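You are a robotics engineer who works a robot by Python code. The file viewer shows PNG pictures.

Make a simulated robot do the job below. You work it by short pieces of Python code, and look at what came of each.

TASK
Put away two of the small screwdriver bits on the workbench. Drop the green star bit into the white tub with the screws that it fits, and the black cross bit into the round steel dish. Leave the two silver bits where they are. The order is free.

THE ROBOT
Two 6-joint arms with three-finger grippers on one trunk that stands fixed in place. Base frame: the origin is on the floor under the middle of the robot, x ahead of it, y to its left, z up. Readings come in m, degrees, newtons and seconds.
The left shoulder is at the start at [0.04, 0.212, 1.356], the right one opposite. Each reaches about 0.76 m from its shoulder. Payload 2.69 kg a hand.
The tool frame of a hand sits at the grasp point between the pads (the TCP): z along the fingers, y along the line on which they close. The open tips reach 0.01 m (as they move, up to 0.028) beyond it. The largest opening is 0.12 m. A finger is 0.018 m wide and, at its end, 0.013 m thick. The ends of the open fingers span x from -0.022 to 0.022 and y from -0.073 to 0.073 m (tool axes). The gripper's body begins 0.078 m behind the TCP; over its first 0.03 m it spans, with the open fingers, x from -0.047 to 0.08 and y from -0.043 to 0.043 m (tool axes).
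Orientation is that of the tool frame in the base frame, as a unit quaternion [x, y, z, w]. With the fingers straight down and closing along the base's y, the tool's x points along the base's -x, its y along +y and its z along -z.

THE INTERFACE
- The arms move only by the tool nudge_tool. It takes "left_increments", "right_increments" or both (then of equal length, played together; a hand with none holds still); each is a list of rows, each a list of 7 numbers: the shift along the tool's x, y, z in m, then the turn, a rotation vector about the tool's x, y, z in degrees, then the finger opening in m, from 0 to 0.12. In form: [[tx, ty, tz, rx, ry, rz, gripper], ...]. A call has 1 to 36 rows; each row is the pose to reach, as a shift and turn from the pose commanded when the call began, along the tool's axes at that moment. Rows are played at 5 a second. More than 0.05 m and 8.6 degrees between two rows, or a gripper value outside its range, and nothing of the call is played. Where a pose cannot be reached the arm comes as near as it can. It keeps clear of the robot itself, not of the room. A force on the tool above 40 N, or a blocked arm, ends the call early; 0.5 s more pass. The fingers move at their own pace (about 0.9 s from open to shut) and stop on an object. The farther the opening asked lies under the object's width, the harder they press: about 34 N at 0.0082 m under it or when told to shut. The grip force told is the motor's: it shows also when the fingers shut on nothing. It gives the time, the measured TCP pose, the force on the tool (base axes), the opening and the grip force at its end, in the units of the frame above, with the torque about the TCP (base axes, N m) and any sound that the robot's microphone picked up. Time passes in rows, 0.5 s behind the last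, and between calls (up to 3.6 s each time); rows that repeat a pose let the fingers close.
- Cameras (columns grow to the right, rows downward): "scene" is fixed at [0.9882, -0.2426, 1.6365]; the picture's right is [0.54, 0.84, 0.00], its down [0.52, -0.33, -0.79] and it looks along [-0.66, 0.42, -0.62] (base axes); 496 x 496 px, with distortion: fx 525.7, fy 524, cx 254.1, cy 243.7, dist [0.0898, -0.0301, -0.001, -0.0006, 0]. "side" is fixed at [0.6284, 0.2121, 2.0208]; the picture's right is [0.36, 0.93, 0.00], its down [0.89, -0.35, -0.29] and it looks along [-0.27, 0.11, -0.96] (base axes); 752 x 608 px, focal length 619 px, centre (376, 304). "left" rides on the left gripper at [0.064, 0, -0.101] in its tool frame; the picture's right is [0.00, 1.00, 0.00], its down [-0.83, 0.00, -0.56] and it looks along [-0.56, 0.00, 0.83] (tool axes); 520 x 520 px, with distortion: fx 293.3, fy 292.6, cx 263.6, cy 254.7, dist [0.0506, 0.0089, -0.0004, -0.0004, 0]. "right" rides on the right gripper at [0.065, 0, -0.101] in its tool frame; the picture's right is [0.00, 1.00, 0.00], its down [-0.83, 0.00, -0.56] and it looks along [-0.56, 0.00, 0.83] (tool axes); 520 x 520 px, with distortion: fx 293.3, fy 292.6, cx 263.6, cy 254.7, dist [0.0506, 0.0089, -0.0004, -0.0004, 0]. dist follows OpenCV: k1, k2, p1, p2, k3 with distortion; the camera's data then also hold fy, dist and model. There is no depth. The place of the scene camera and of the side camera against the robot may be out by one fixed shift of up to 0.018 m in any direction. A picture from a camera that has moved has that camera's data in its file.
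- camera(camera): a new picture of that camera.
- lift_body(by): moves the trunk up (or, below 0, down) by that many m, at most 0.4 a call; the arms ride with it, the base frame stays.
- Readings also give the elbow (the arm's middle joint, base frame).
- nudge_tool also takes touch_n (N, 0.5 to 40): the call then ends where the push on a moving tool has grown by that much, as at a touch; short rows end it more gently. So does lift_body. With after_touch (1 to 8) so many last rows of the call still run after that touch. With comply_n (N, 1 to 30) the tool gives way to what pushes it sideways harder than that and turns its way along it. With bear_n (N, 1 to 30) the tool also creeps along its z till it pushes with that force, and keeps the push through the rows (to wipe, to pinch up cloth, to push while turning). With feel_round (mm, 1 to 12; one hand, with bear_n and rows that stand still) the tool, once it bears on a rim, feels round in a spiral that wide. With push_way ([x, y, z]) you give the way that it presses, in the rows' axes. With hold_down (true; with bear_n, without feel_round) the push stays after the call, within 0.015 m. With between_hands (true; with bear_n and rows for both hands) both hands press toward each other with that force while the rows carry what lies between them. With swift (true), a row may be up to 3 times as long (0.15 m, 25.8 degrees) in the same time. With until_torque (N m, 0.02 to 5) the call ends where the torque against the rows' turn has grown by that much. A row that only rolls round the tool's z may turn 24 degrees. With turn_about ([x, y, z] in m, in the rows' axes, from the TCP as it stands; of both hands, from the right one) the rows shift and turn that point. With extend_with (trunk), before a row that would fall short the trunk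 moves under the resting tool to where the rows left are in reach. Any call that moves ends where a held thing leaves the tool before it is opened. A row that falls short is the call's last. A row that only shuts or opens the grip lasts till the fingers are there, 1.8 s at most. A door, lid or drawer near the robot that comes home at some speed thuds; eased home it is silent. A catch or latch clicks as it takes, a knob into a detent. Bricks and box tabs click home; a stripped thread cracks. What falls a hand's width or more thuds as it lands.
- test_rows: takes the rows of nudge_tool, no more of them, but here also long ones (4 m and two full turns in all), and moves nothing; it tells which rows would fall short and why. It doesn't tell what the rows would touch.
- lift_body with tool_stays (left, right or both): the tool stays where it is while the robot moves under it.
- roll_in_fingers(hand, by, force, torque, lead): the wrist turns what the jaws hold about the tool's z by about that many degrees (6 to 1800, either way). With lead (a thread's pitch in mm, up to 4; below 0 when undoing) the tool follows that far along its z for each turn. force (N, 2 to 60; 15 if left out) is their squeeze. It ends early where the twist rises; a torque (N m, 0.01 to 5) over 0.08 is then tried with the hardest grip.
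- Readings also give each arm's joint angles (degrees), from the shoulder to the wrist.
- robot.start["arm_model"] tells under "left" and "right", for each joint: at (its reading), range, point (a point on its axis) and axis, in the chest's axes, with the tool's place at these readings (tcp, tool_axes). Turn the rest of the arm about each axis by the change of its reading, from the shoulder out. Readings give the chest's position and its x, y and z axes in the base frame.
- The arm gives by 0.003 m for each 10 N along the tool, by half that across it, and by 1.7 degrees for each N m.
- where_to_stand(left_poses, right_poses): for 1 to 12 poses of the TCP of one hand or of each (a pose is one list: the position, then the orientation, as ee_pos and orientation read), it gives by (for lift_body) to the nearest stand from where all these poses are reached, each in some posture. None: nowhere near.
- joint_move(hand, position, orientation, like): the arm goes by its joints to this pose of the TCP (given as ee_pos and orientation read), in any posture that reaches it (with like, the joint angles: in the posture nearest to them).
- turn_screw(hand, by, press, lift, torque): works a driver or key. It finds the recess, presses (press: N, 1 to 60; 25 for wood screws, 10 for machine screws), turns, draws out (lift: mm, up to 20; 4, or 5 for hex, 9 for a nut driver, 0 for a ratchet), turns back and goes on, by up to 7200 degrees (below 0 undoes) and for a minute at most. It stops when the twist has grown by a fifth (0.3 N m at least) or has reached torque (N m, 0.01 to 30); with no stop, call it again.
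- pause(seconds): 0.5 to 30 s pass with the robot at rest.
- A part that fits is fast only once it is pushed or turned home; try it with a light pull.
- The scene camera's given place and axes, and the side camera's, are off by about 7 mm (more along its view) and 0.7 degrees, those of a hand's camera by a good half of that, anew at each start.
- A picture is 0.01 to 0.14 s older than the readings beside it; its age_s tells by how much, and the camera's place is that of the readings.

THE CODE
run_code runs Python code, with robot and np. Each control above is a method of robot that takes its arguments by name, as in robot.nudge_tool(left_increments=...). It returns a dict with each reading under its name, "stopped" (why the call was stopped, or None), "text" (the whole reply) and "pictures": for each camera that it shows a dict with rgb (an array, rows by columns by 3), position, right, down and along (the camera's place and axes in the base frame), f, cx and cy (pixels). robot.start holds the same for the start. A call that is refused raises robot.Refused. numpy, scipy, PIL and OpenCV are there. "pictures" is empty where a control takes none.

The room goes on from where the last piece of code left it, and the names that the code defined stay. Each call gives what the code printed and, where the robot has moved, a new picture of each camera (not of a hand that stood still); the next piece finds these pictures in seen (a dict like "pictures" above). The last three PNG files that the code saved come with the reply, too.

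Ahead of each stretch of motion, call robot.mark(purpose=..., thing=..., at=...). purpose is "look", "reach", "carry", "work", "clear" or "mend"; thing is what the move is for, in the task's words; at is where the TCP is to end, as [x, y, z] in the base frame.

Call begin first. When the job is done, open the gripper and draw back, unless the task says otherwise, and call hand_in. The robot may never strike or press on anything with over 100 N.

Request:
begin()

```text
The code runs in /workdir/runs/start0.
time: 0.0
left_ee_pos: [0.3199, 0.4562, 1.2592]
left_orientation: [0.0, 1.0, 0.0, -0.001]
left_ft_force: [0.9, 0.3, -0.3]
left_ft_torque: [0.0, 0.03, -0.02]
left_width: 0.12
left_finger_force: 0.0
left_joint angles: [-4.7, 120.7, 0.0, 98.8, 119.8, -80.9, 7.7]
left_elbow: [0.0819, 0.4632, 1.5022]
right_ee_pos: [0.5531, -0.2118, 1.1375]
right_orientation: [0.0, 1.0, -0.001, -0.001]
right_ft_force: [0.1, 0.2, 0.1]
right_ft_torque: [0.01, 0.0, -0.01]
right_width: 0.1201
right_finger_force: 0.0
right_joint angles: [69.7, 0.0, 0.0, 45.4, 0.0, -115.2, 0.0]
right_elbow: [0.3259, -0.2125, 1.2823]
trunk travel left (down, up): [-0.483, 0.014]
chest position: [0.001, 0.0001, 1.3567]
chest axes: [[1.0, 0.0, -0.0002], [0.0, 1.0, -0.0002], [0.0002, 0.0002, 1.0]]
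at 0 s; pictures: scene, right, left, side
```

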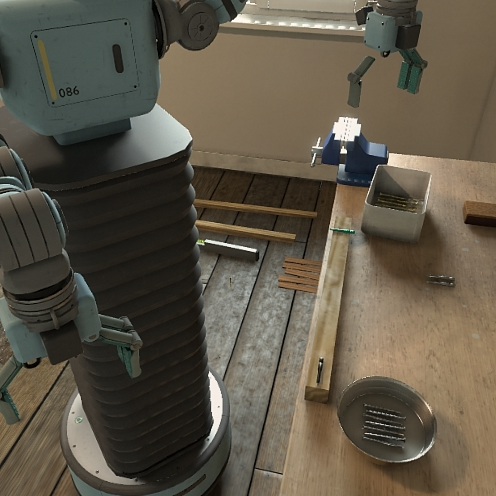

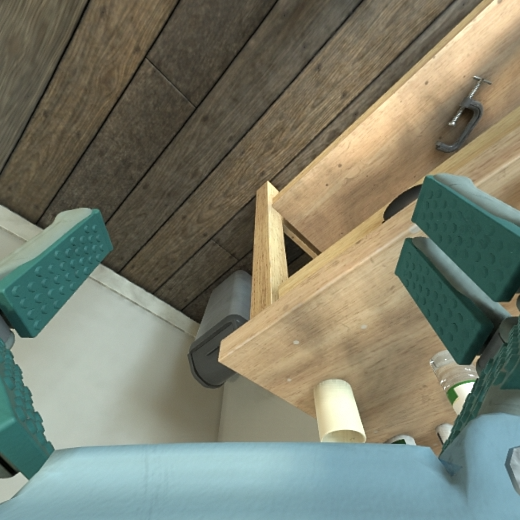

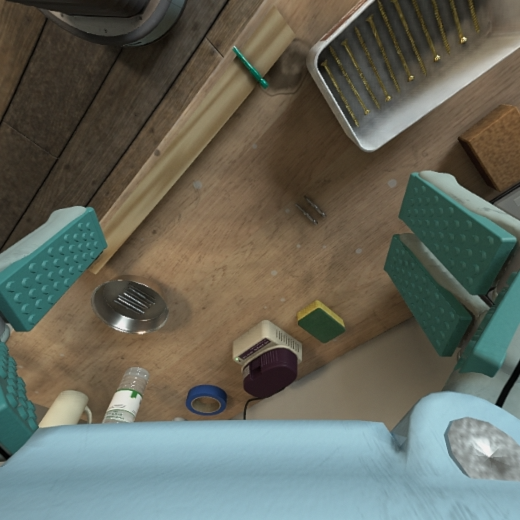

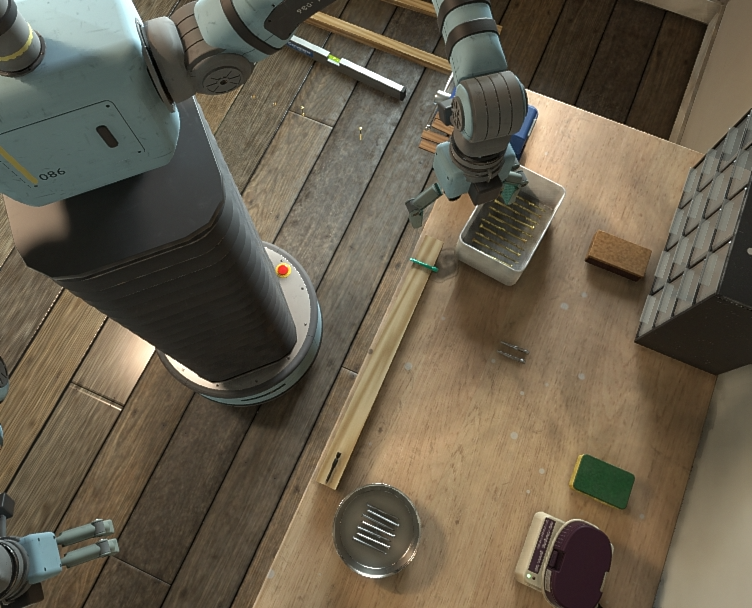

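```python
from PIL import Image
import cv2
S=robot.start
print(S.keys())
for k,p in S['pictures'].items():
    print(k,{a:(b if a!='rgb' else b.shape) for a,b in p.items()})
print(S['arm_model'])
def crop(p,box,s,name):
    im=Image.fromarray(p['rgb']).crop(box)
    im=im.resize((im.width*s,im.height*s),Image.BICUBIC); im.save(name)
P=S['pictures']
crop(P['side'],(390,160,590,310),5,'a.png')
crop(P['side'],(300,430,440,590),6,'b.png')
crop(P['scene'],(290,150,470,470),3,'c.png')
```

```text
dict_keys(['stopped', 'text', 'time', 'left_ee_pos', 'left_orientation', 'left_ft_force', 'left_ft_torque', 'left_width', 'left_finger_force', 'left_joint angles', 'left_elbow', 'right_ee_pos', 'right_orientation', 'right_ft_force', 'right_ft_torque', 'right_width', 'right_finger_force', 'right_joint angles', 'right_elbow', 'trunk travel left (down, up)', 'chest position', 'chest axes', 'pictures', 'arm_model'])
scene {'position': array([ 0.9882, -0.2426,  1.6365]), 'right': array([0.5373, 0.8434, 0.    ]), 'down': array([ 0.5195, -0.3309, -0.7878]), 'along': array([-0.6644,  0.4233, -0.616 ]), 'f': 525.7, 'cx': 254.1, 'cy': 243.7, 'fy': 524.0, 'dist': array([ 0.0898, -0.0301, -0.001 , -0.0006,  0.    ]), 'model': 'radial', 'age_s': 0.107, 'rgb': (496, 496, 3)}
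right {'position': array([ 0.4883, -0.2123,  1.2374]), 'right': array([-3.1e-03,  1.0e+00, -8.0e-04]), 'down': array([0.8315, 0.0031, 0.5554]), 'along': array([ 0.5554,  0.001 , -0.8316]), 'f': 293.3, 'cx': 263.6, 'cy': 254.7, 'fy': 292.6, 'dist': array([ 0.0506,  0.0089, -0.0004, -0.0004,  0.    ]), 'model': 'radial', 'age_s': 0.027, 'rgb': (520, 520, 3)}
left {'position': array([0.2546, 0.4566, 1.36  ]), 'right': array([ 4.7e-03,  1.0e+00, -9.0e-04]), 'down': array([ 0.8313, -0.0034,  0.5558]), 'along': array([ 0.5558, -0.0033, -0.8313]), 'f': 293.3, 'cx': 263.6, 'cy': 254.7, 'fy': 292.6, 'dist': array([ 0.0506,  0.0089, -0.0004, -0.0004,  0.    ]), 'model': 'radial', 'age_s': 0.05, 'rgb': (520, 520, 3)}
side {'position': array([0.6284, 0.2121, 2.0208]), 'right': array([0.3645, 0.9312, 0.    ]), 'down': array([ 0.8913, -0.3489, -0.2896]), 'along': array([-0.2697,  0.1056, -0.9571]), 'f': 619.1, 'cx': 376.0, 'cy': 304.0, 'age_s': 0.043, 'rgb': (608, 752, 3)}
{'left': {'at': [-4.67, 120.74, 0.0, 98.82, 119.84, -80.88, 7.67], 'range': [[-66.0, 170.0], [-23.0, 147.0], [0.0, 0.0], [2.0, 144.0], [-164.0, 164.0], [-115.0, 115.0], [-172.0, 172.0]], 'point': [[0.0397, 0.1471, 0.0001], [0.0397, 0.2118, 0.0001], [0.0434, 0.2874, 0.045], [0.0796, 0.4637, 0.1473], [0.1597, 0.4772, 0.1488], [0.3187, 0.4558, 0.123], [0.3187, 0.4558, 0.068]], 'axis': [[0.0, -1.0, -0.0002], [0.9967, 0.0, -0.0813], [0.0, 0.0, 0.0], [-0.0699, 0.5112, -0.8566], [-0.9786, 0.1317, 0.1584], [-0.1333, -0.9911, 0.0002], [0.0, 0.0002, 1.0]], 'slides': [False, False, False, False, False, False, False], 'tcp': [0.3187, 0.4558, -0.0974], 'tool_axes': [[-1.0, -0.0002, 0.0], [-0.0002, 1.0, -0.0002], [0.0, -0.0002, -1.0]]}, 'right': {'at': [69.67, 0.0, 0.0, 45.45, 0.0, -115.16, 0.0], 'range': [[-66.0, 170.0], [-23.0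, 147.0], [0.0, 0.0], [2.0, 144.0], [-164.0, 164.0], [-115.0, 115.0], [-172.0, 172.0]], 'point': [[0.0397, -0.1476, 0.0001], [0.0397, -0.2123, 0.0001], [0.1222, -0.2123, -0.0305], [0.3243, -0.2123, -0.0757], [0.4052, -0.2123, -0.0683], [0.5523, -0.2123, 0.0006], [0.5523, -0.2123, -0.0544]], 'axis': [[0.0, -1.0, -0.0002], [-0.3472, 0.0002, -0.9378], [0.0, 0.0, 0.0], [0.0, -1.0, -0.0002], [0.9053, -0.0001, 0.4247], [0.0, -1.0, -0.0002], [-0.0006, 0.0002, -1.0]], 'slides': [False, False, False, False, False, False, False], 'tcp': [0.5522, -0.2123, -0.2198], 'tool_axes': [[-1.0, 0.0001, 0.0006], [0.0001, 1.0, 0.0002], [-0.0006, 0.0002, -1.0]]}}
at 0 s; pictures: a.png, b.png, c.png
```

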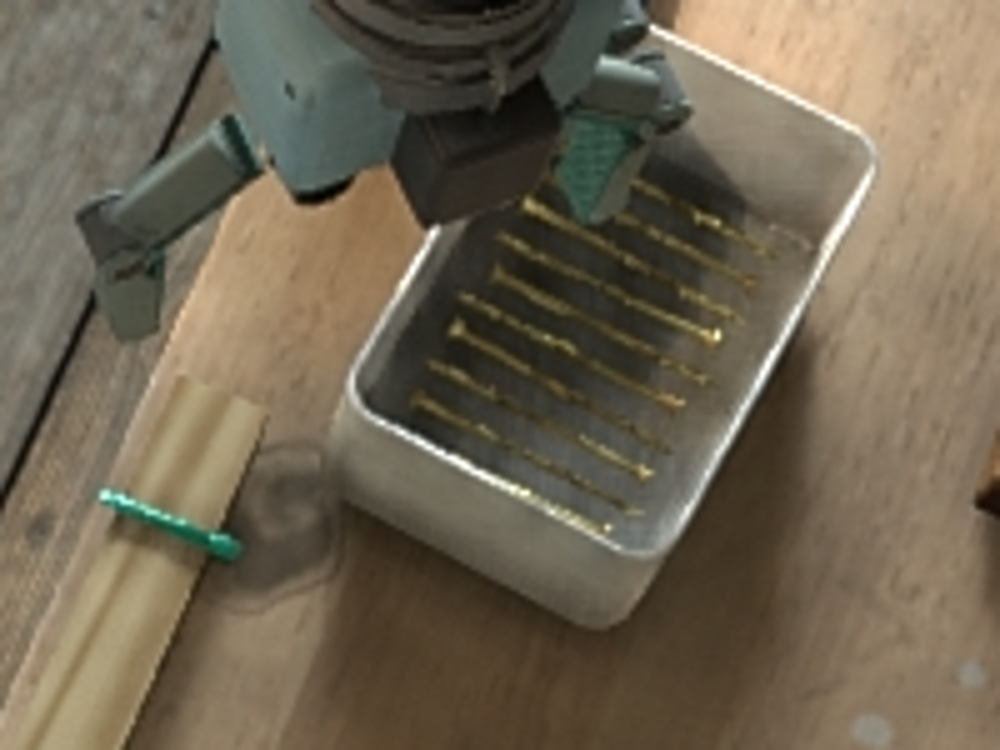

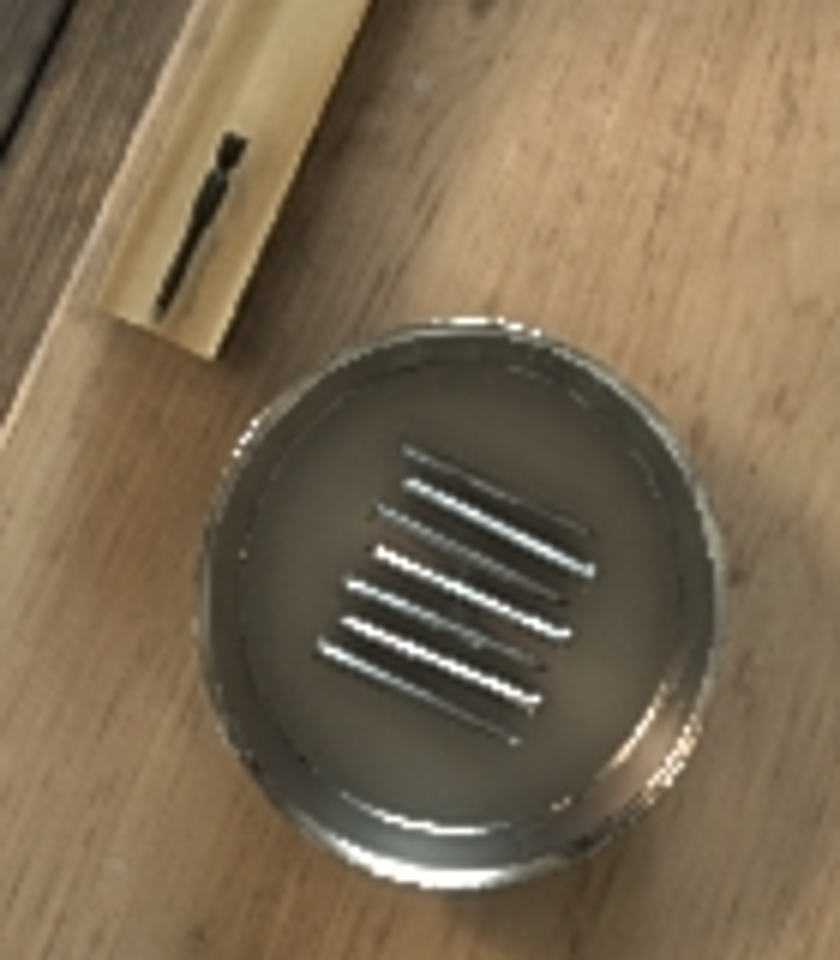

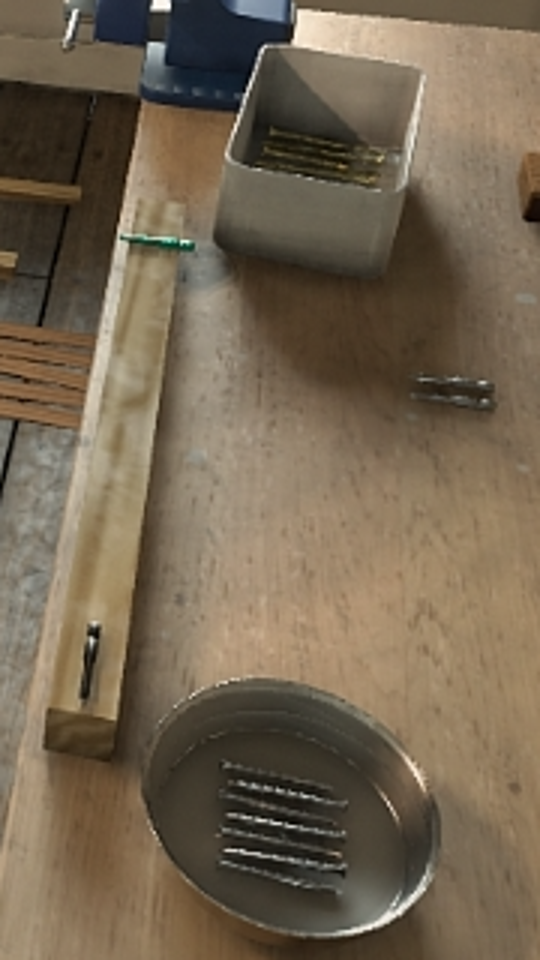

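```python
from scipy.spatial.transform import Rotation as R
def K(p): return np.array([[p['f'],0,p['cx']],[0,p.get('fy',p['f']),p['cy']],[0,0,1.]])
def D(p): return np.array(p.get('dist',np.zeros(5)),float)
def Rc(p):
    M=np.array([p['right'],p['down'],p['along']],float)
    u,_,vt=np.linalg.svd(M); return u@vt
def ray(p,u,v):
    n=cv2.undistortPointsIter(np.array([[[u,v]]],float),K(p),D(p),None,None,(3,50,1e-9))[0,0]
    d=Rc(p).T@np.array([n[0],n[1],1.]); return np.array(p['position'],float),d/np.linalg.norm(d)
def proj(p,X):
    Xc=(np.atleast_2d(X)-p['position'])@Rc(p).T
    return cv2.projectPoints(Xc,np.zeros(3),np.zeros(3),K(p),D(p))[0][:,0]
def tri(obs):
    A=np.zeros((3,3));b=np.zeros(3);rs=[]
    for p,u,v in obs:
        o,d=ray(p,u,v);M=np.eye(3)-np.outer(d,d);A+=M;b+=M@o;rs.append((o,M))
    X=np.linalg.solve(A,b)
    return X,[round(float(np.linalg.norm(M@(X-o))),4) for o,M in rs]
def onz(p,u,v,z):
    o,d=ray(p,u,v);return o+d*(z-o[2])/d[2]
def zoom(p,cu,cv_,h,s):
    from PIL import ImageDraw
    x0,y0=int(cu-h),int(cv_-h)
    im=Image.fromarray(p['rgb']).crop((x0,y0,x0+2*h,y0+2*h)).resize((2*h*s,2*h*s),Image.BICUBIC)
    d=ImageDraw.Draw(im)
    st=10 if h<=50 else 20
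    for x in range((x0//st+1)*st,x0+2*h,st):
        X=(x-x0+.5)*s; d.line([X,0,X,8],fill='red'); d.text((X+2,8),str(x),fill='red')
    for y in range((y0//st+1)*st,y0+2*h,st):
        Y=(y-y0+.5)*s; d.line([0,Y,8,Y],fill='red'); d.text((10,Y-4),str(y),fill='red')
    return im
def row(ims,name):
    W=sum(i.width for i in ims);H=max(i.height for i in ims)
    o=Image.new('RGB',(W,H));x=0
    for i in ims:o.paste(i,(x,0));x+=i.width
    o.save(name)
row([zoom(P['scene'],342,231,25,10),zoom(P['side'],424,262,25,10),zoom(P['left'],251,66,25,10)],'a.png')
row([zoom(P['scene'],320,378,25,10),zoom(P['side'],335,468,25,10),zoom(P['left'],108,258,25,10)],'b.png')
zoom(P['left'],260,170,170,3).save('c.png')
```

```text
at 0 s; pictures: a.png, b.png, c.png
```

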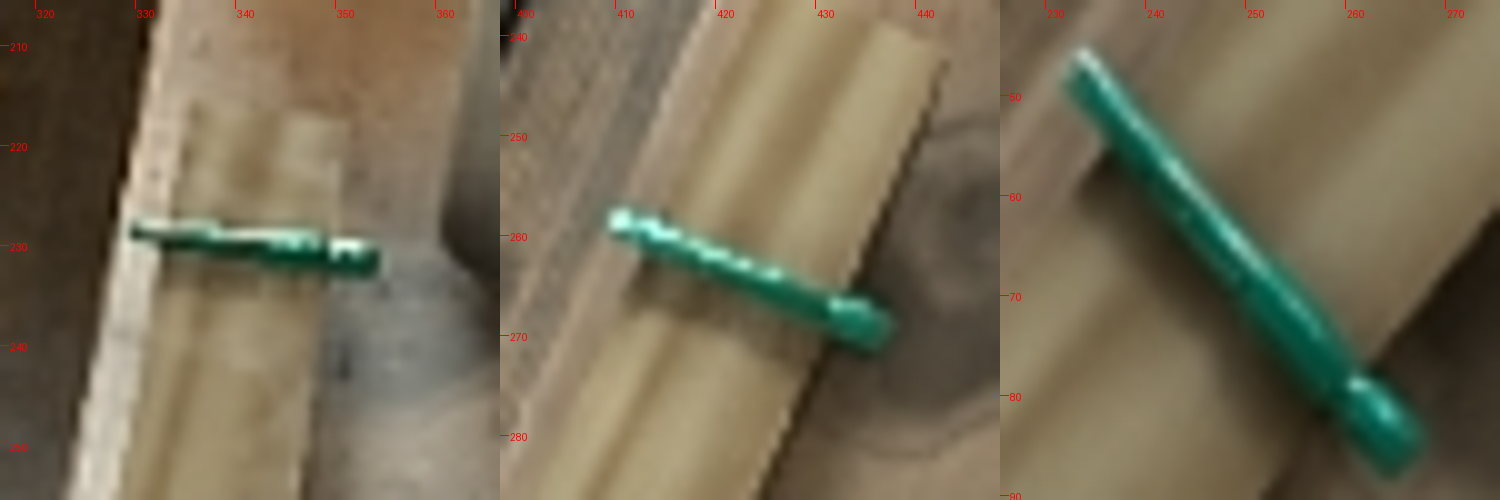

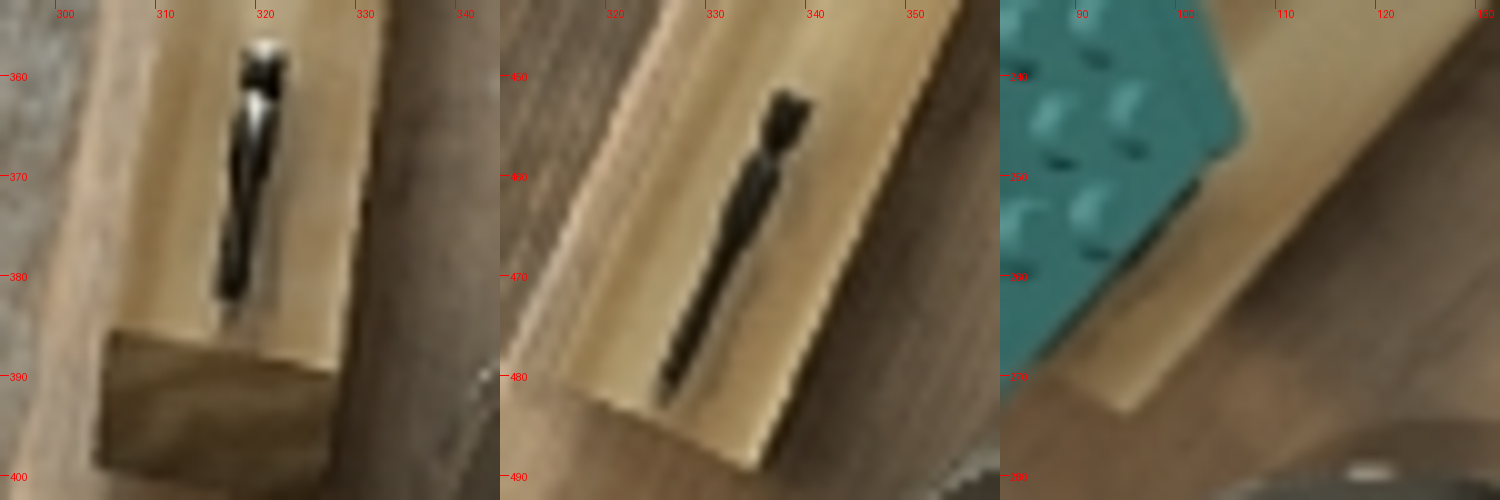

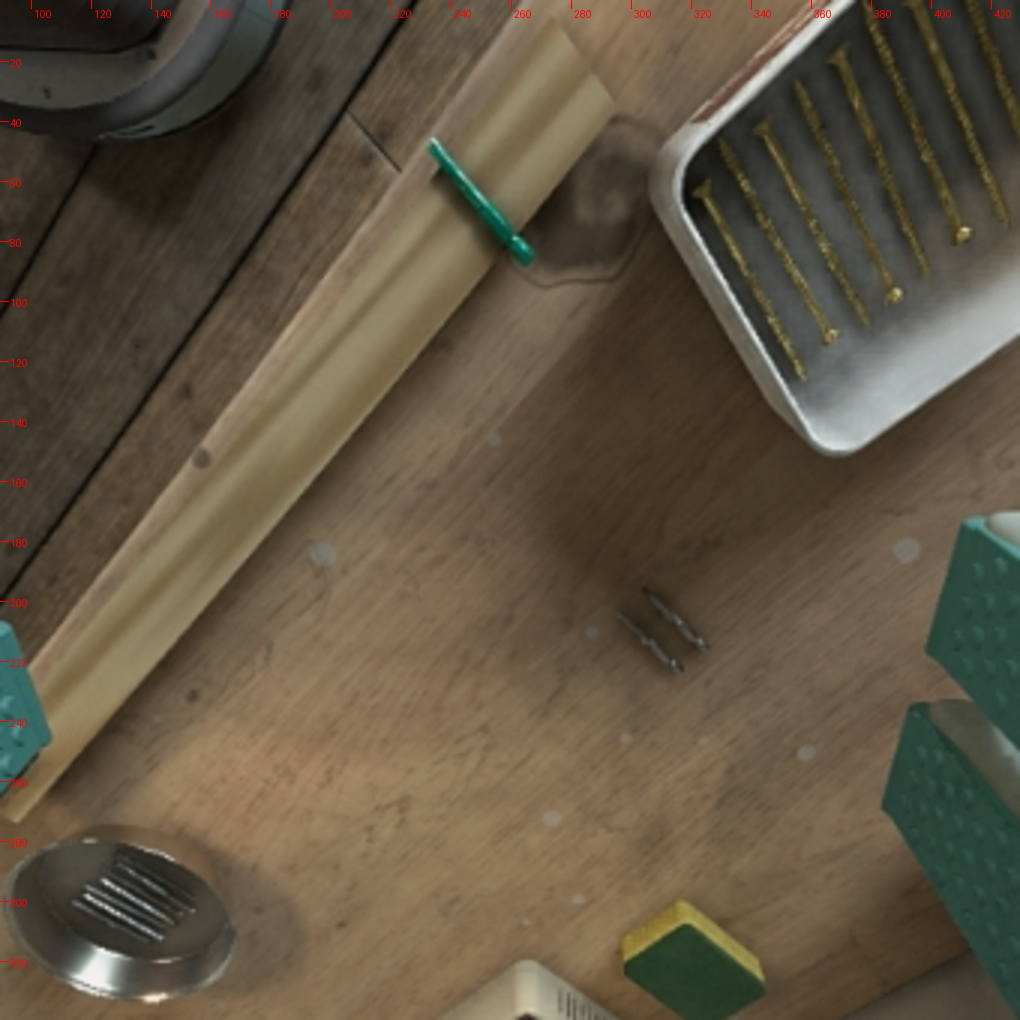

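```python
sc,sd,lf=P['scene'],P['side'],P['left']
pts={
'g_tip':[(sc,329.7,228.4),(sd,409.5,258.2),(lf,232.7,46.2)],
'g_end':[(sc,354.3,231.2),(sd,437.2,269.9),(lf,266.4,86.5)],
'k_tip':[(sc,317.2,384),(sd,325.6,483.3)],
'k_end':[(sc,321,357.3),(sd,339,451.8)],
'bat_nr':[(sc,328.2,389.8),(sd,335.3,489.7),(lf,95.3,273.8)],
'bat_nl':[(sc,305.5,385.3),(sd,316,480.5)],
'bat_fr':[(sc,351,217.5),(sd,442.7,241.3),(lf,294.5,33)],
'silv':[(sc,441,281),(sd,513,352),(lf,310.5,209.5)],
}
for k,o in pts.items():
    X,r=tri(o);print(k,X.round(4),r)
    if len(o)==3:
        for i,j in((0,1),(0,2),(1,2)):
            X,r=tri([o[i],o[j]]);print('    ',i,j,X.round(4),r)
row([zoom(sc,398,205,50,5),zoom(sd,512,228,70,4)],'a.png')
row([zoom(sc,388,420,60,4),zoom(sd,377,530,60,4),zoom(lf,130,303,50,5)],'b.png')
row([zoom(sc,420,310,75,5),zoom(sd,510,400,100,4)],'c.png')
```

```text
g_tip [0.2534 0.425  0.9174] [0.006, 0.0028, 0.0088]
     0 1 [0.2575 0.4273 0.9185] [0.0016, 0.0016]
     0 2 [0.2522 0.4242 0.9177] [0.0074, 0.0074]
     1 2 [0.2507 0.423  0.9134] [0.0057, 0.0057]
g_end [0.2938 0.4651 0.9169] [0.005, 0.0032, 0.0079]
     0 1 [0.2984 0.4662 0.9203] [0.0008, 0.0008]
     0 2 [0.2924 0.4644 0.9175] [0.0064, 0.0064]
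     1 2 [0.2913 0.4642 0.9073] [0.0051, 0.0051]
k_tip [0.5851 0.1369 0.9171] [0.0005, 0.0005]
k_end [0.5444 0.1767 0.9172] [0.0008, 0.0008]
bat_nr [0.599  0.1447 0.9141] [0.004, 0.0038, 0.0075]
     0 1 [0.6007 0.1482 0.9113] [0.0003, 0.0003]
     0 2 [0.5986 0.1427 0.9143] [0.0057, 0.0057]
     1 2 [0.597  0.144  0.9155] [0.0056, 0.0056]
bat_nl [0.574  0.1223 0.9113] [0.0, 0.0]
bat_fr [0.2418 0.4994 0.9116] [0.0061, 0.0034, 0.0091]
     0 1 [0.2473 0.5004 0.9153] [0.0013, 0.0013]
     0 2 [0.2402 0.4988 0.9122] [0.0076, 0.0076]
     1 2 [0.2371 0.4994 0.8968] [0.0057, 0.0057]
silv [0.4872 0.5451 0.8715] [0.0051, 0.001, 0.0061]
     0 1 [0.4896 0.546  0.8753] [0.0018, 0.0018]
     0 2 [0.4869 0.5445 0.8717] [0.0056, 0.0056]
     1 2 [0.4865 0.5443 0.8659] [0.0033, 0.0033]
at 0 s; pictures: a.png, b.png, c.png
```

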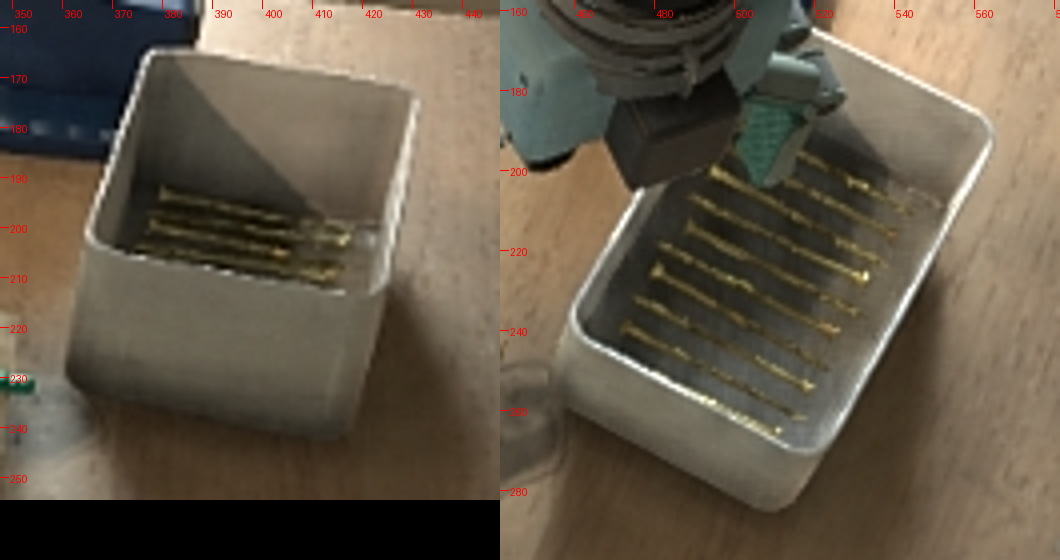

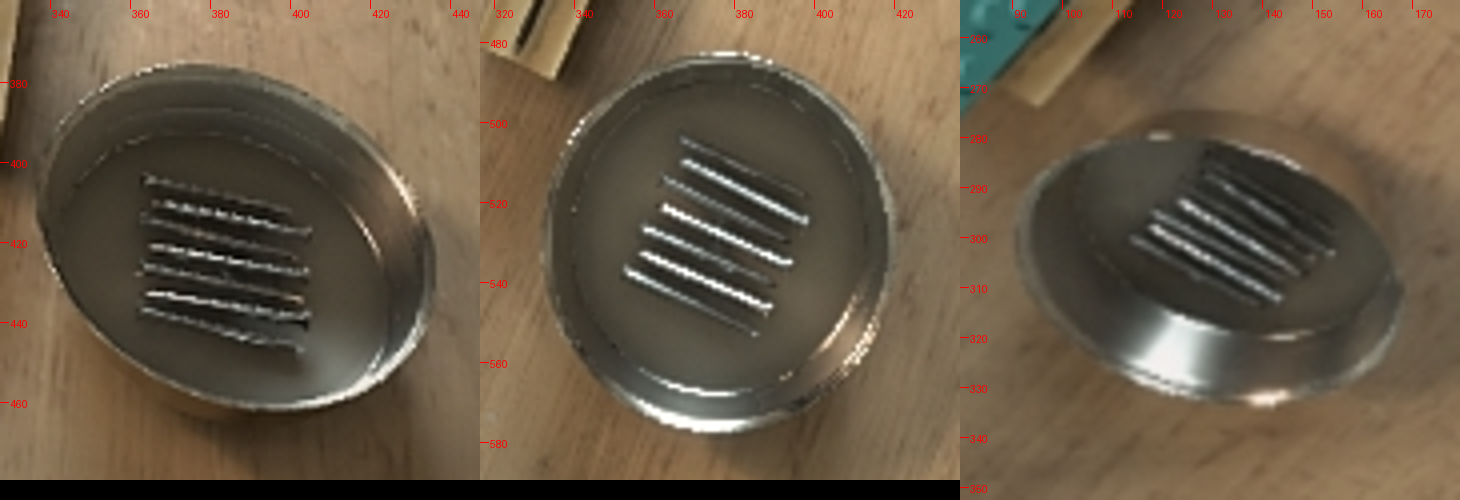

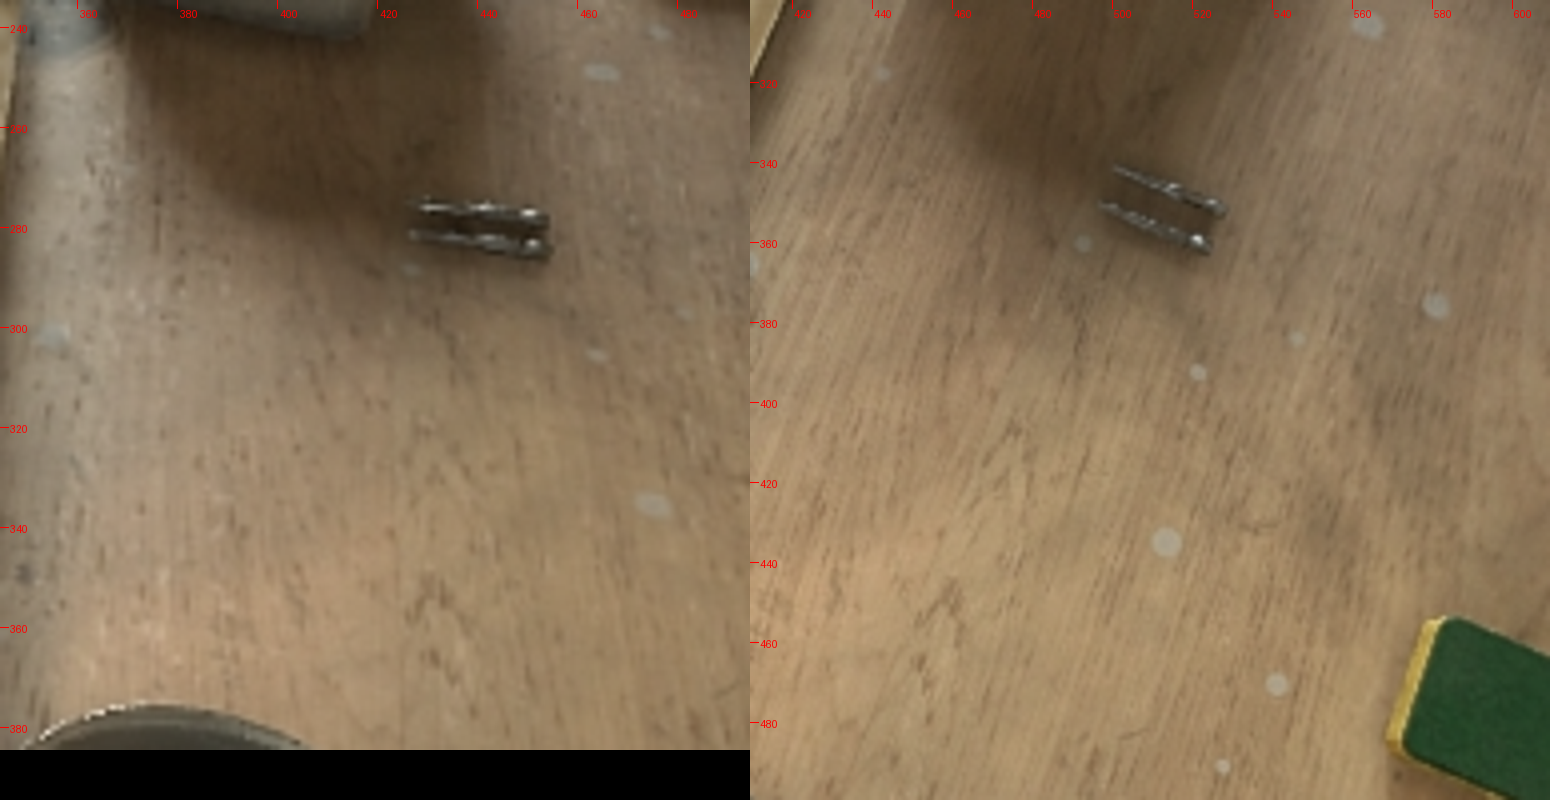

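```python
pts={
'tub_nl':[(sc,365.3,203),(sd,459.5,237),(lf,313,56)],
'tub_nr':[(sc,424,212.5),(sd,520,270),(lf,367,150)],
'tub_fr':[(sc,431,173),(sd,564,189)],
'dish_c':[(sc,386.5,418.5),(sd,376,530),(lf,129.5,306)],
'spot1':[(sc,475,335.5),(sd,513.5,435),(lf,273.5,272.5)],
'spot2':[(sc,465,249),(sd,564,315),(lf,391.5,182.5)],
'spot3':[(sc,464,305.5),(sd,521.3,392.5),(lf,298,245.7)],
}
for k,o in pts.items():
    X,r=tri(o);print(k,X.round(4),r)
print('tub fl',onz(sc,377,165,0.965))
for u,v in[(333,530),(419.5,530),(376,482.5),(376,577.5)]: print(onz(sd,u,v,0.915).round(3))
def quat(yaw,tilt=0,tiltdir=0):
    # fingers down, yaw about base z; then lean the fingers by tilt toward heading tiltdir
    r=R.from_euler('z',yaw,degrees=True)*R.from_quat([0,1,0,0])
    a=np.radians(tiltdir); ax=np.array([np.sin(a),-np.cos(a),0])
    return (R.from_rotvec(ax*np.radians(tilt))*r)
def pose(p,r): return list(map(float,p))+list(map(float,r.as_quat()))
print(quat(0,30,0).as_matrix().round(2))
for name,p,r in [('green',(0.272,0.445,0.94),quat(45)),('tub',(0.25,0.6,1.0),quat(45)),
   ('black',(0.565,0.157,0.94),quat(-45)),('black10',(0.565,0.157,0.94),quat(-45,10,-45)),('black20',(0.565,0.157,0.94),quat(-45,20,-45)),
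   ('dish',(0.68,0.18,0.95),quat(-45)),('dish20',(0.67,0.18,0.95),quat(-45,20,0)),('dish30',(0.67,0.18,0.95),quat(-45,30,0)),('dish40',(0.67,0.18,0.95),quat(0,40,0))]:
    for h in('left','right'):
        try:
            o=robot.where_to_stand(**{h+'_poses':[pose(p,r)]});print(name,h,o['text'])
        except Exception as e: print(name,h,e)
```

```text
tub_nl [0.2624 0.5183 0.9578] [0.0056, 0.0033, 0.0089]
tub_nr [0.3634 0.5983 0.9571] [0.0076, 0.0008, 0.0075]
tub_fr [0.2499 0.7469 0.9593] [0.0037, 0.0037]
dish_c [0.6859 0.1862 0.9122] [0.0066, 0.0032, 0.0093]
spot1 [0.6285 0.4794 0.873 ] [0.004, 0.0016, 0.0051]
spot2 [0.4452 0.6755 0.8676] [0.0077, 0.0123, 0.0091]
spot3 [0.5633 0.5265 0.8725] [0.0044, 0.001, 0.0052]
tub fl [0.15694737 0.65797924 0.965     ]
[0.66  0.122 0.915]
[0.713 0.258 0.915]
[0.615 0.217 0.915]
[0.755 0.163 0.915]
[[-0.87  0.    0.5 ]
 [ 0.    1.    0.  ]
 [-0.5   0.   -0.87]]
green left by: 0.0
green right by: None
tub left by: 0.0
tub right by: None
black left by: None
black right by: None
black10 left by: -0.2
black10 right by: None
black20 left by: -0.2
black20 right by: None
dish left by: None
dish right by: None
dish20 left by: None
dish20 right by: None
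dish30 left by: None
dish30 right by: None
dish40 left by: -0.2
dish40 right by: None
at 0 s; pictures: scene, side
```

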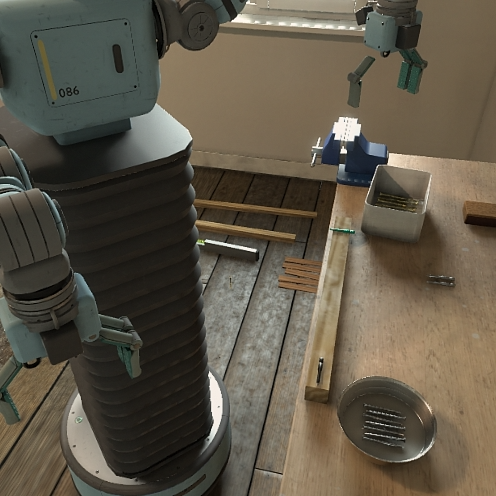

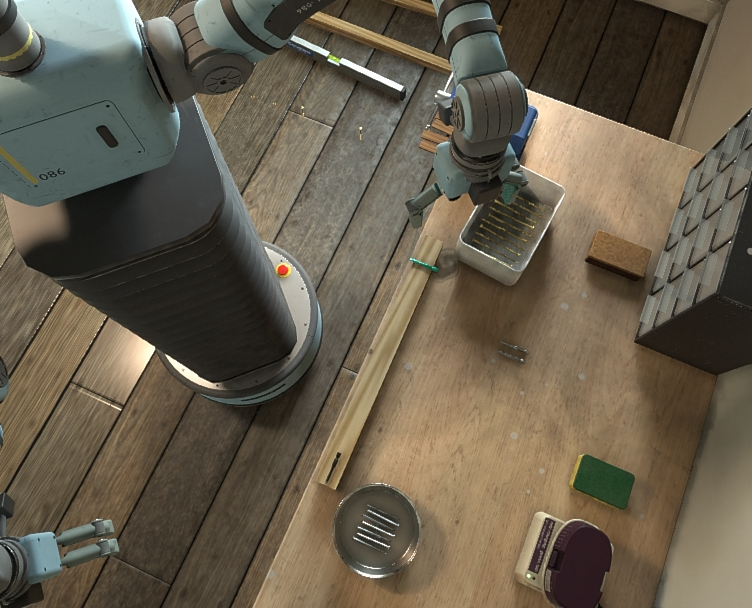

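```python
from scipy.optimize import least_squares
from scipy.spatial.transform import Slerp
AM=S['arm_model']['left']
at=np.array(AM['at']);rng=np.array(AM['range']);pt=np.array(AM['point']);ax=np.array(AM['axis'])
J=[0,1,3,4,5,6]
def fk(q,cz):
    Rm=np.eye(3);t=np.zeros(3);ps=[]
    for i in range(7):
        ps.append(Rm@pt[i]+t+[0.001,0,cz])
        if i==2: continue
        r=R.from_rotvec(ax[i]/np.linalg.norm(ax[i])*np.radians(q[i]-at[i])).as_matrix()
        t=t+Rm@(pt[i]-r@pt[i]);Rm=Rm@r
    return Rm@np.array(AM['tcp'])+t+[0.001,0,cz],R.from_matrix(Rm@np.array(AM['tool_axes']).T),ps
def ik(p,r,cz,q0):
    def f(x):
        q=np.zeros(7);q[J]=x;a,b,_=fk(q,cz)
        return np.r_[(a-p)*1000,(b*r.inv()).as_rotvec()*200]
    s=least_squares(f,np.clip(np.array(q0)[J],rng[J,0]+.01,rng[J,1]-.01),bounds=(rng[J,0],rng[J,1]))
    q=np.zeros(7);q[J]=s.x;return q,np.linalg.norm(s.fun)
def follow(way,cz,q0,n=8):
    q=np.array(q0);p0,r0,_=fk(q,cz)
    for name,p,r in way:
        sl=Slerp([0,1],R.concatenate([r0,r]));worst=0;mx=0
        for t in np.linspace(0,1,n+1)[1:]:
            qn,e=ik(p0+(np.array(p)-p0)*t,sl(t),cz,q);worst=max(worst,e);mx=max(mx,abs(qn-q).max());q=qn
        print(' ',name,q.round(0),'err %.1f worst %.1f step %.0f'%(e,worst,mx),'elbow',fk(q,cz)[2][3].round(2));p0,r0=np.array(p),r
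    return q
for dz in(-0.12,-0.16,-0.2):
    print(dz)
    follow([('pre',(0.272,0.445,1.02),quat(45)),('green',(0.272,0.445,0.94),quat(45)),('up',(0.272,0.46,1.03),quat(45)),('tub',(0.257,0.63,1.03),quat(40)),('tubin',(0.257,0.63,0.95),quat(40)),('tub',(0.257,0.63,1.03),quat(40)),
      ('preb',(0.555,0.167,1.02),quat(-45,8,-45)),('black',(0.565,0.157,0.94),quat(-45,8,-45)),('black0',(0.565,0.157,0.94),quat(-45,0,-45)),('up',(0.565,0.157,1.0),quat(-45,10,0)),('dish',(0.67,0.185,0.96),quat(-45,35,0)),('dish',(0.67,0.185,0.96),quat(0,35,0))],1.3567+dz,at)
```

```text
-0.12
  pre [  1.  90.   0. 113.  91. -95.  68.] err 19.0 worst 19.0 step 11 elbow [0.07 0.5  1.24]
  green [-18.  90.   0. 112.  83. -76.  68.] err 11.3 worst 19.0 step 3 elbow [0.07 0.5  1.23]
  up [  3.  90.   0. 109.  92. -97.  64.] err 21.3 worst 21.3 step 3 elbow [0.07 0.5  1.24]
  tub [  3.  90.   0.  63.  89. -95.  13.] err 9.4 worst 27.8 step 7 elbow [0.07 0.5  1.24]
  tubin [-17.  90.   0.  64.  98. -76.  13.] err 4.0 worst 9.6 step 3 elbow [0.07 0.5  1.23]
  tub [  3.  90.   0.  63.  89. -95.  13.] err 9.4 worst 9.6 step 3 elbow [0.07 0.5  1.24]
  preb [  65.   -3.    0.   56.    5. -115.  -40.] err 3.5 worst 61.5 step 40 elbow [0.32 0.2  1.14]
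  black [  60.   -4.    0.   48.    3. -101.  -41.] err 0.0 worst 0.0 step 2 elbow [0.31 0.19 1.11]
  black0 [ 71.  -6.   0.  23.  -2. -94. -39.] err 0.0 worst 0.0 step 5 elbow [0.33 0.18 1.17]
  up [  61.   -7.    0.   60.   -5. -111.  -41.] err 0.0 worst 0.0 step 9 elbow [0.31 0.18 1.12]
  dish [ 59.  -3.   0.  45.  -3. -69. -43.] err 0.0 worst 0.0 step 6 elbow [0.31 0.2  1.11]
  dish [ 59.  -3.   0.  45.  -3. -69.   2.] err 0.0 worst 0.0 step 6 elbow [0.31 0.2  1.11]
-0.16
  pre [  10.   90.    0.  113.   94. -103.   68.] err 16.6 worst 16.6 step 13 elbow [0.07 0.5  1.2 ]
  green [ -9.  90.   0. 113.  87. -86.  68.] err 17.2 worst 19.0 step 2 elbow [0.07 0.5  1.19]
  up [  12.   90.    0.  109.   94. -105.   64.] err 17.8 worst 20.3 step 3 elbow [0.07 0.5  1.2 ]
  tub [  14.   90.    0.   64.   84. -103.   13.] err 6.0 worst 24.3 step 7 elbow [0.07 0.5  1.2 ]
  tubin [ -7.  90.   0.  63.  93. -86.  13.] err 8.7 worst 9.6 step 3 elbow [0.07 0.5  1.19]
  tub [  14.   90.    0.   64.   84. -103.   13.] err 6.0 worst 9.6 step 3 elbow [0.07 0.5  1.2 ]
  preb [  74.   -3.    0.   46.    5. -115.  -40.] err 13.5 worst 77.1 step 64 elbow [0.33 0.2  1.14]
  black [  63.   -4.    0.   51.    4. -108.  -40.] err 0.0 worst 10.3 step 3 elbow [0.31 0.19 1.09]
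  black0 [  72.   -6.    0.   30.   -2. -103.  -40.] err 0.0 worst 0.0 step 4 elbow [0.33 0.18 1.14]
  up [  66.   -7.    0.   59.   -4. -115.  -41.] err 1.4 worst 1.4 step 6 elbow [0.32 0.18 1.1 ]
  dish [ 61.  -3.   0.  50.  -3. -76. -43.] err 0.0 worst 0.0 step 6 elbow [0.31 0.2  1.08]
  dish [ 61.  -3.   0.  50.  -3. -76.   2.] err 0.0 worst 0.0 step 6 elbow [0.31 0.2  1.08]
-0.2
  pre [  19.   90.    0.  112.   98. -110.   68.] err 9.9 worst 9.9 step 14 elbow [0.07 0.5  1.17]
  green [  1.  90.   0. 113.  91. -95.  68.] err 19.0 worst 19.0 step 2 elbow [0.07 0.5  1.16]
  up [  21.   90.    0.  108.   97. -112.   64.] err 10.0 worst 19.1 step 3 elbow [0.07 0.5  1.17]
  tub [  13.   96.    0.   65.   89. -104.   14.] err 0.0 worst 16.3 step 10 elbow [0.06 0.5  1.19]
  tubin [  3.  90.   0.  63.  89. -95.  13.] err 9.4 worst 9.4 step 9 elbow [0.07 0.5  1.16]
  tub [  13.   96.    0.   65.   89. -104.   14.] err 0.0 worst 8.9 step 9 elbow [0.06 0.5  1.19]
  preb [-28. 147.   0. 115. 164. -11. -52.] err 168.0 worst 168.0 step 18 elbow [0.18 0.37 1.36]
  black [-37. 147.   0. 117. 164.  -1. -55.] err 182.6 worst 182.6 step 1 elbow [0.21 0.37 1.34]
  black0 [-38. 147.   0. 114. 164.  -6. -55.] err 195.8 worst 195.8 step 1 elbow [0.21 0.37 1.33]
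  up [-31. 147.   0. 117. 164.  -4. -55.] err 178.1 worst 193.3 step 1 elbow [0.19 0.37 1.35]
  dish [-52. 147.   0.  95.  97.  25.   4.] err 179.0 worst 179.0 step 119 elbow [0.25 0.37 1.29]
  dish [-52. 147.   0.  95.  97.  25.  49.] err 179.0 worst 179.0 step 6 elbow [0.25 0.37 1.29]
at 0 s; pictures: none, as the robot has not moved
```

```python
for dz in(0,-0.04):
    print(dz)
    follow([('mid',(0.295,0.447,1.12),quat(25)),('pre',(0.272,0.445,1.01),quat(45)),('green',(0.272,0.445,0.94),quat(45)),('up',(0.285,0.46,1.02),quat(45)),('tub',(0.265,0.62,1.02),quat(40,10,90)),('tubin',(0.265,0.62,0.96),quat(40,10,90)),('tub',(0.265,0.62,1.03),quat(40,10,90))],1.3567+dz,at)
cmd={'p':np.array(S['left_ee_pos']),'r':R.from_quat(S['left_orientation'])}
def rows_from(poses,p0=None,r0=None):
    p0=cmd['p'] if p0 is None else p0; r0=cmd['r'] if r0 is None else r0
    return [list(map(float,np.r_[r0.inv().apply(np.array(p)-p0),np.degrees((r0.inv()*r).as_rotvec()),g])) for p,r,g in poses]
def ease(t): return t*t*(3-2*t)
def bez(ctrl,r1,g0,g1,n,r0=None):
    from math import comb
    c=[cmd['p']]+[np.array(x,float) for x in ctrl];m=len(c)-1
    sl=Slerp([0,1],R.concatenate([cmd['r'] if r0 is None else r0,r1]));out=[]
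    for i in range(1,n+1):
        t=ease(i/n)
        out.append((sum(comb(m,k)*t**k*(1-t)**(m-k)*c[k] for k in range(m+1)),sl(t),g0+(g1-g0)*min(1,1.3*i/n)))
    return out
ps=bez([(0.31,0.448,1.10),(0.272,0.445,1.005)],quat(45),0.12,0.035,12)
print(robot.test_rows(left_increments=rows_from(ps))['text'])
```

```text
0
  mid [ -4.  90.   0. 111.  89. -87.  46.] err 4.1 worst 4.1 step 10 elbow [0.07 0.5  1.36]
  pre [-21.  81.   0. 110.  75. -73.  66.] err 0.0 worst 5.7 step 9 elbow [0.05 0.5  1.31]
  green [-12.  58.   0. 101.  57. -84.  55.] err 0.0 worst 0.0 step 5 elbow [0.04 0.46 1.2 ]
  up [-14.  78.   0. 106.  74. -80.  61.] err 0.0 worst 0.0 step 3 elbow [0.05 0.5  1.29]
  tub [-28.  90.   0.  78.  85. -61.  32.] err 0.9 worst 4.2 step 8 elbow [0.07 0.5  1.34]
  tubin [ -6.  67.   0.  70.  61. -73.  24.] err 0.0 worst 0.0 step 7 elbow [0.06 0.48 1.24]
  tub [-26.  90.   0.  78.  85. -64.  31.] err 4.0 worst 4.0 step 7 elbow [0.07 0.5  1.34]
-0.04
  mid [  5.  90.   0. 111.  92. -96.  46.] err 3.8 worst 3.8 step 9 elbow [0.07 0.5  1.32]
  pre [-20.  90.   0. 112.  83. -73.  68.] err 9.2 worst 10.9 step 3 elbow [0.07 0.5  1.31]
  green [-15.  69.   0. 107.  66. -81.  61.] err 0.0 worst 7.1 step 7 elbow [0.04 0.49 1.21]
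  up [-17.  90.   0. 108.  85. -75.  64.] err 5.4 worst 5.4 step 7 elbow [0.07 0.5  1.31]
  tub [-19.  90.   0.  77.  84. -72.  29.] err 11.5 worst 14.6 step 4 elbow [0.07 0.5  1.31]
  tubin [-15.  78.   0.  76.  72. -70.  29.] err 0.0 worst 9.9 step 5 elbow [0.05 0.5  1.25]
  tub [-17.  90.   0.  76.  84. -75.  29.] err 13.5 worst 13.5 step 10 elbow [0.07 0.5  1.31]
every row is in reach
at 0 s; pictures: scene, side
```

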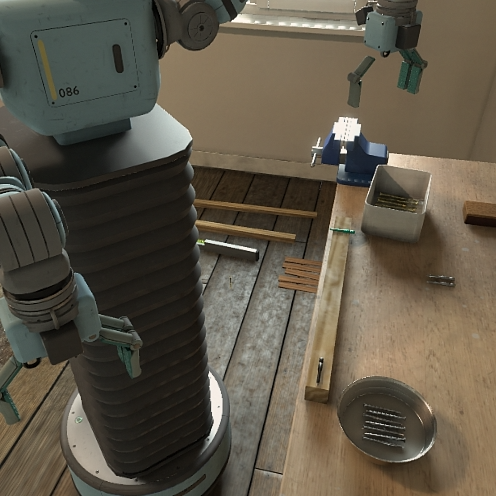

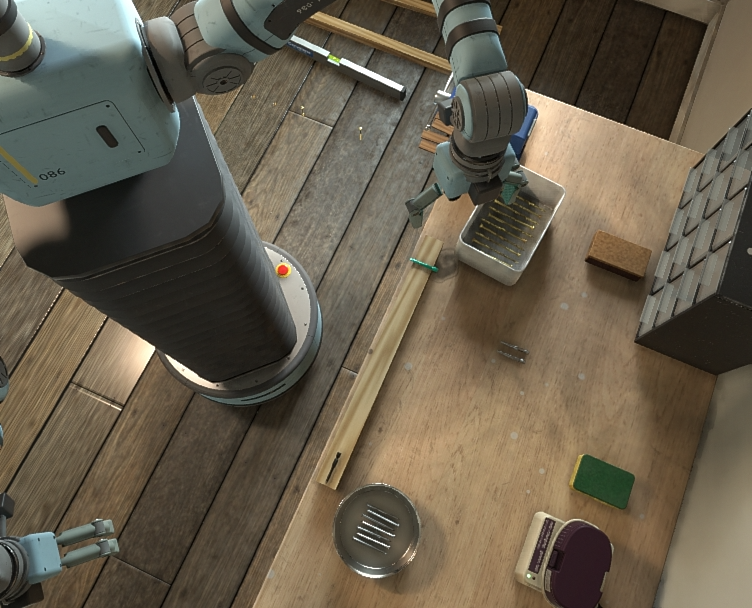

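```python
def sim(ps,q,cz):
    for p,r,g in ps:
        q,e=ik(np.array(p),r,cz,q);print(np.round(p,3),q.round(0),round(e,1))
    return q
full=ps+[((0.272,0.445,z),quat(45),0.035) for z in(0.98,0.96,0.94)]
sim(full,at,1.3567)
print(ik(np.array((0.272,0.445,0.94)),quat(45),1.3567,[-60,120,0,100,50,-30,90]))
print(robot.test_rows(left_increments=rows_from(full))['text'])
```

```text
[0.319 0.456 1.253] [ -5. 120.   0.  99. 119. -80.   9.] 0.0
[0.318 0.455 1.236] [ -5. 117.   0. 101. 116. -80.  14.] 0.0
[0.316 0.454 1.211] [ -6. 113.   0. 104. 111. -79.  20.] 0.0
[0.313 0.452 1.181] [ -7. 108.   0. 106. 105. -78.  27.] 0.0
[0.308 0.451 1.149] [ -9. 102.   0. 108.  99. -78.  35.] 0.0
[0.303 0.449 1.116] [-10.  96.   0. 110.  92. -79.  42.] 0.0
[0.297 0.448 1.086] [-11.  90.   0. 110.  86. -80.  49.] 0.2
[0.29  0.447 1.059] [-17.  90.   0. 111.  84. -74.  55.] 0.0
[0.283 0.446 1.036] [-17.  84.   0. 110.  78. -76.  59.] 0.0
[0.277 0.445 1.019] [-18.  81.   0. 110.  75. -76.  62.] 0.0
[0.273 0.445 1.009] [-19.  79.   0. 110.  73. -76.  64.] 0.0
[0.272 0.445 1.005] [-19.  79.   0. 110.  73. -76.  65.] 0.0
[0.272 0.445 0.98 ] [-15.  69.   0. 107.  66. -81.  61.] 0.0
[0.272 0.445 0.96 ] [-14.  63.   0. 104.  61. -83.  58.] 0.0
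[0.272 0.445 0.94 ] [-12.  58.   0. 101.  57. -84.  55.] 0.0
(array([-66.        , 118.92741484,   0.        , 102.70851526,
        88.01635654, -20.24334578,  78.21795638]), np.float64(6.15223846897729))
every row is in reach
at 0 s; pictures: scene, side
```

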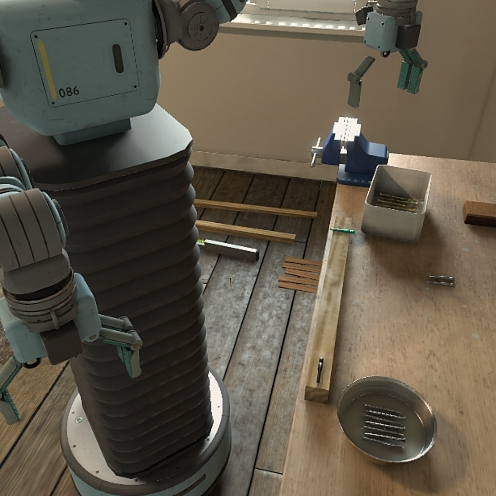

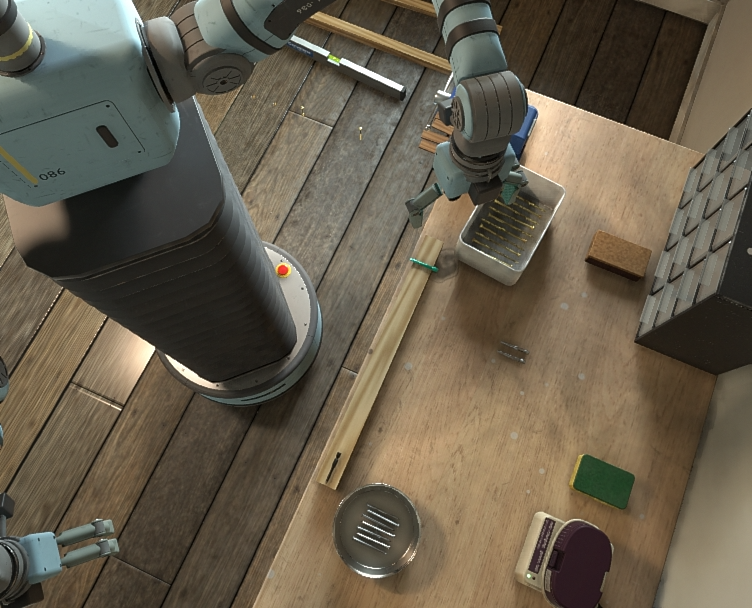

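```python
def go(ps,**kw):
    o=robot.nudge_tool(left_increments=rows_from(ps),**kw)
    if o['stopped'] is None:
        cmd['p']=np.array(ps[-1][0],float);cmd['r']=ps[-1][1]
    else:
        cmd['p']=np.array(o['left_ee_pos']);cmd['r']=R.from_quat(o['left_orientation'])
    print('\n'.join(l for l in o['text'].split('\n') if not l.startswith('right')));return o
ps=bez([(0.317,0.448,1.10),(0.272,0.445,0.99)],quat(45),0.12,0.03,13)
print(robot.test_rows(left_increments=rows_from(ps))['text'])
robot.mark(purpose='reach',thing='green star bit',at=[0.272,0.445,0.99])
o1=go(ps)
```

```text
every row is in reach
time: 3.1
left_ee_pos: [0.2707, 0.4448, 0.9892]
left_orientation: [-0.382, 0.924, 0.001, 0.0]
left_ft_force: [1.3, 0.4, -1.3]
left_ft_torque: [0.01, 0.0, 0.0]
left_width: 0.0299
left_finger_force: 0.1
left_joint angles: [-48.3, 107.9, 0.0, 108.5, 86.0, -39.5, 73.4]
left_elbow: [0.1249, 0.4937, 1.3946]
left joints allow a turn about the tool's z of: [240.0, -100.0]
trunk travel left (down, up): [-0.483, 0.014]
chest position: [0.0008, 0.0002, 1.3568]
chest axes: [[1.0, 0.0, -0.0001], [0.0, 1.0, -0.0003], [0.0001, 0.0003, 1.0]]
at 3 s; pictures: scene, left, side
```

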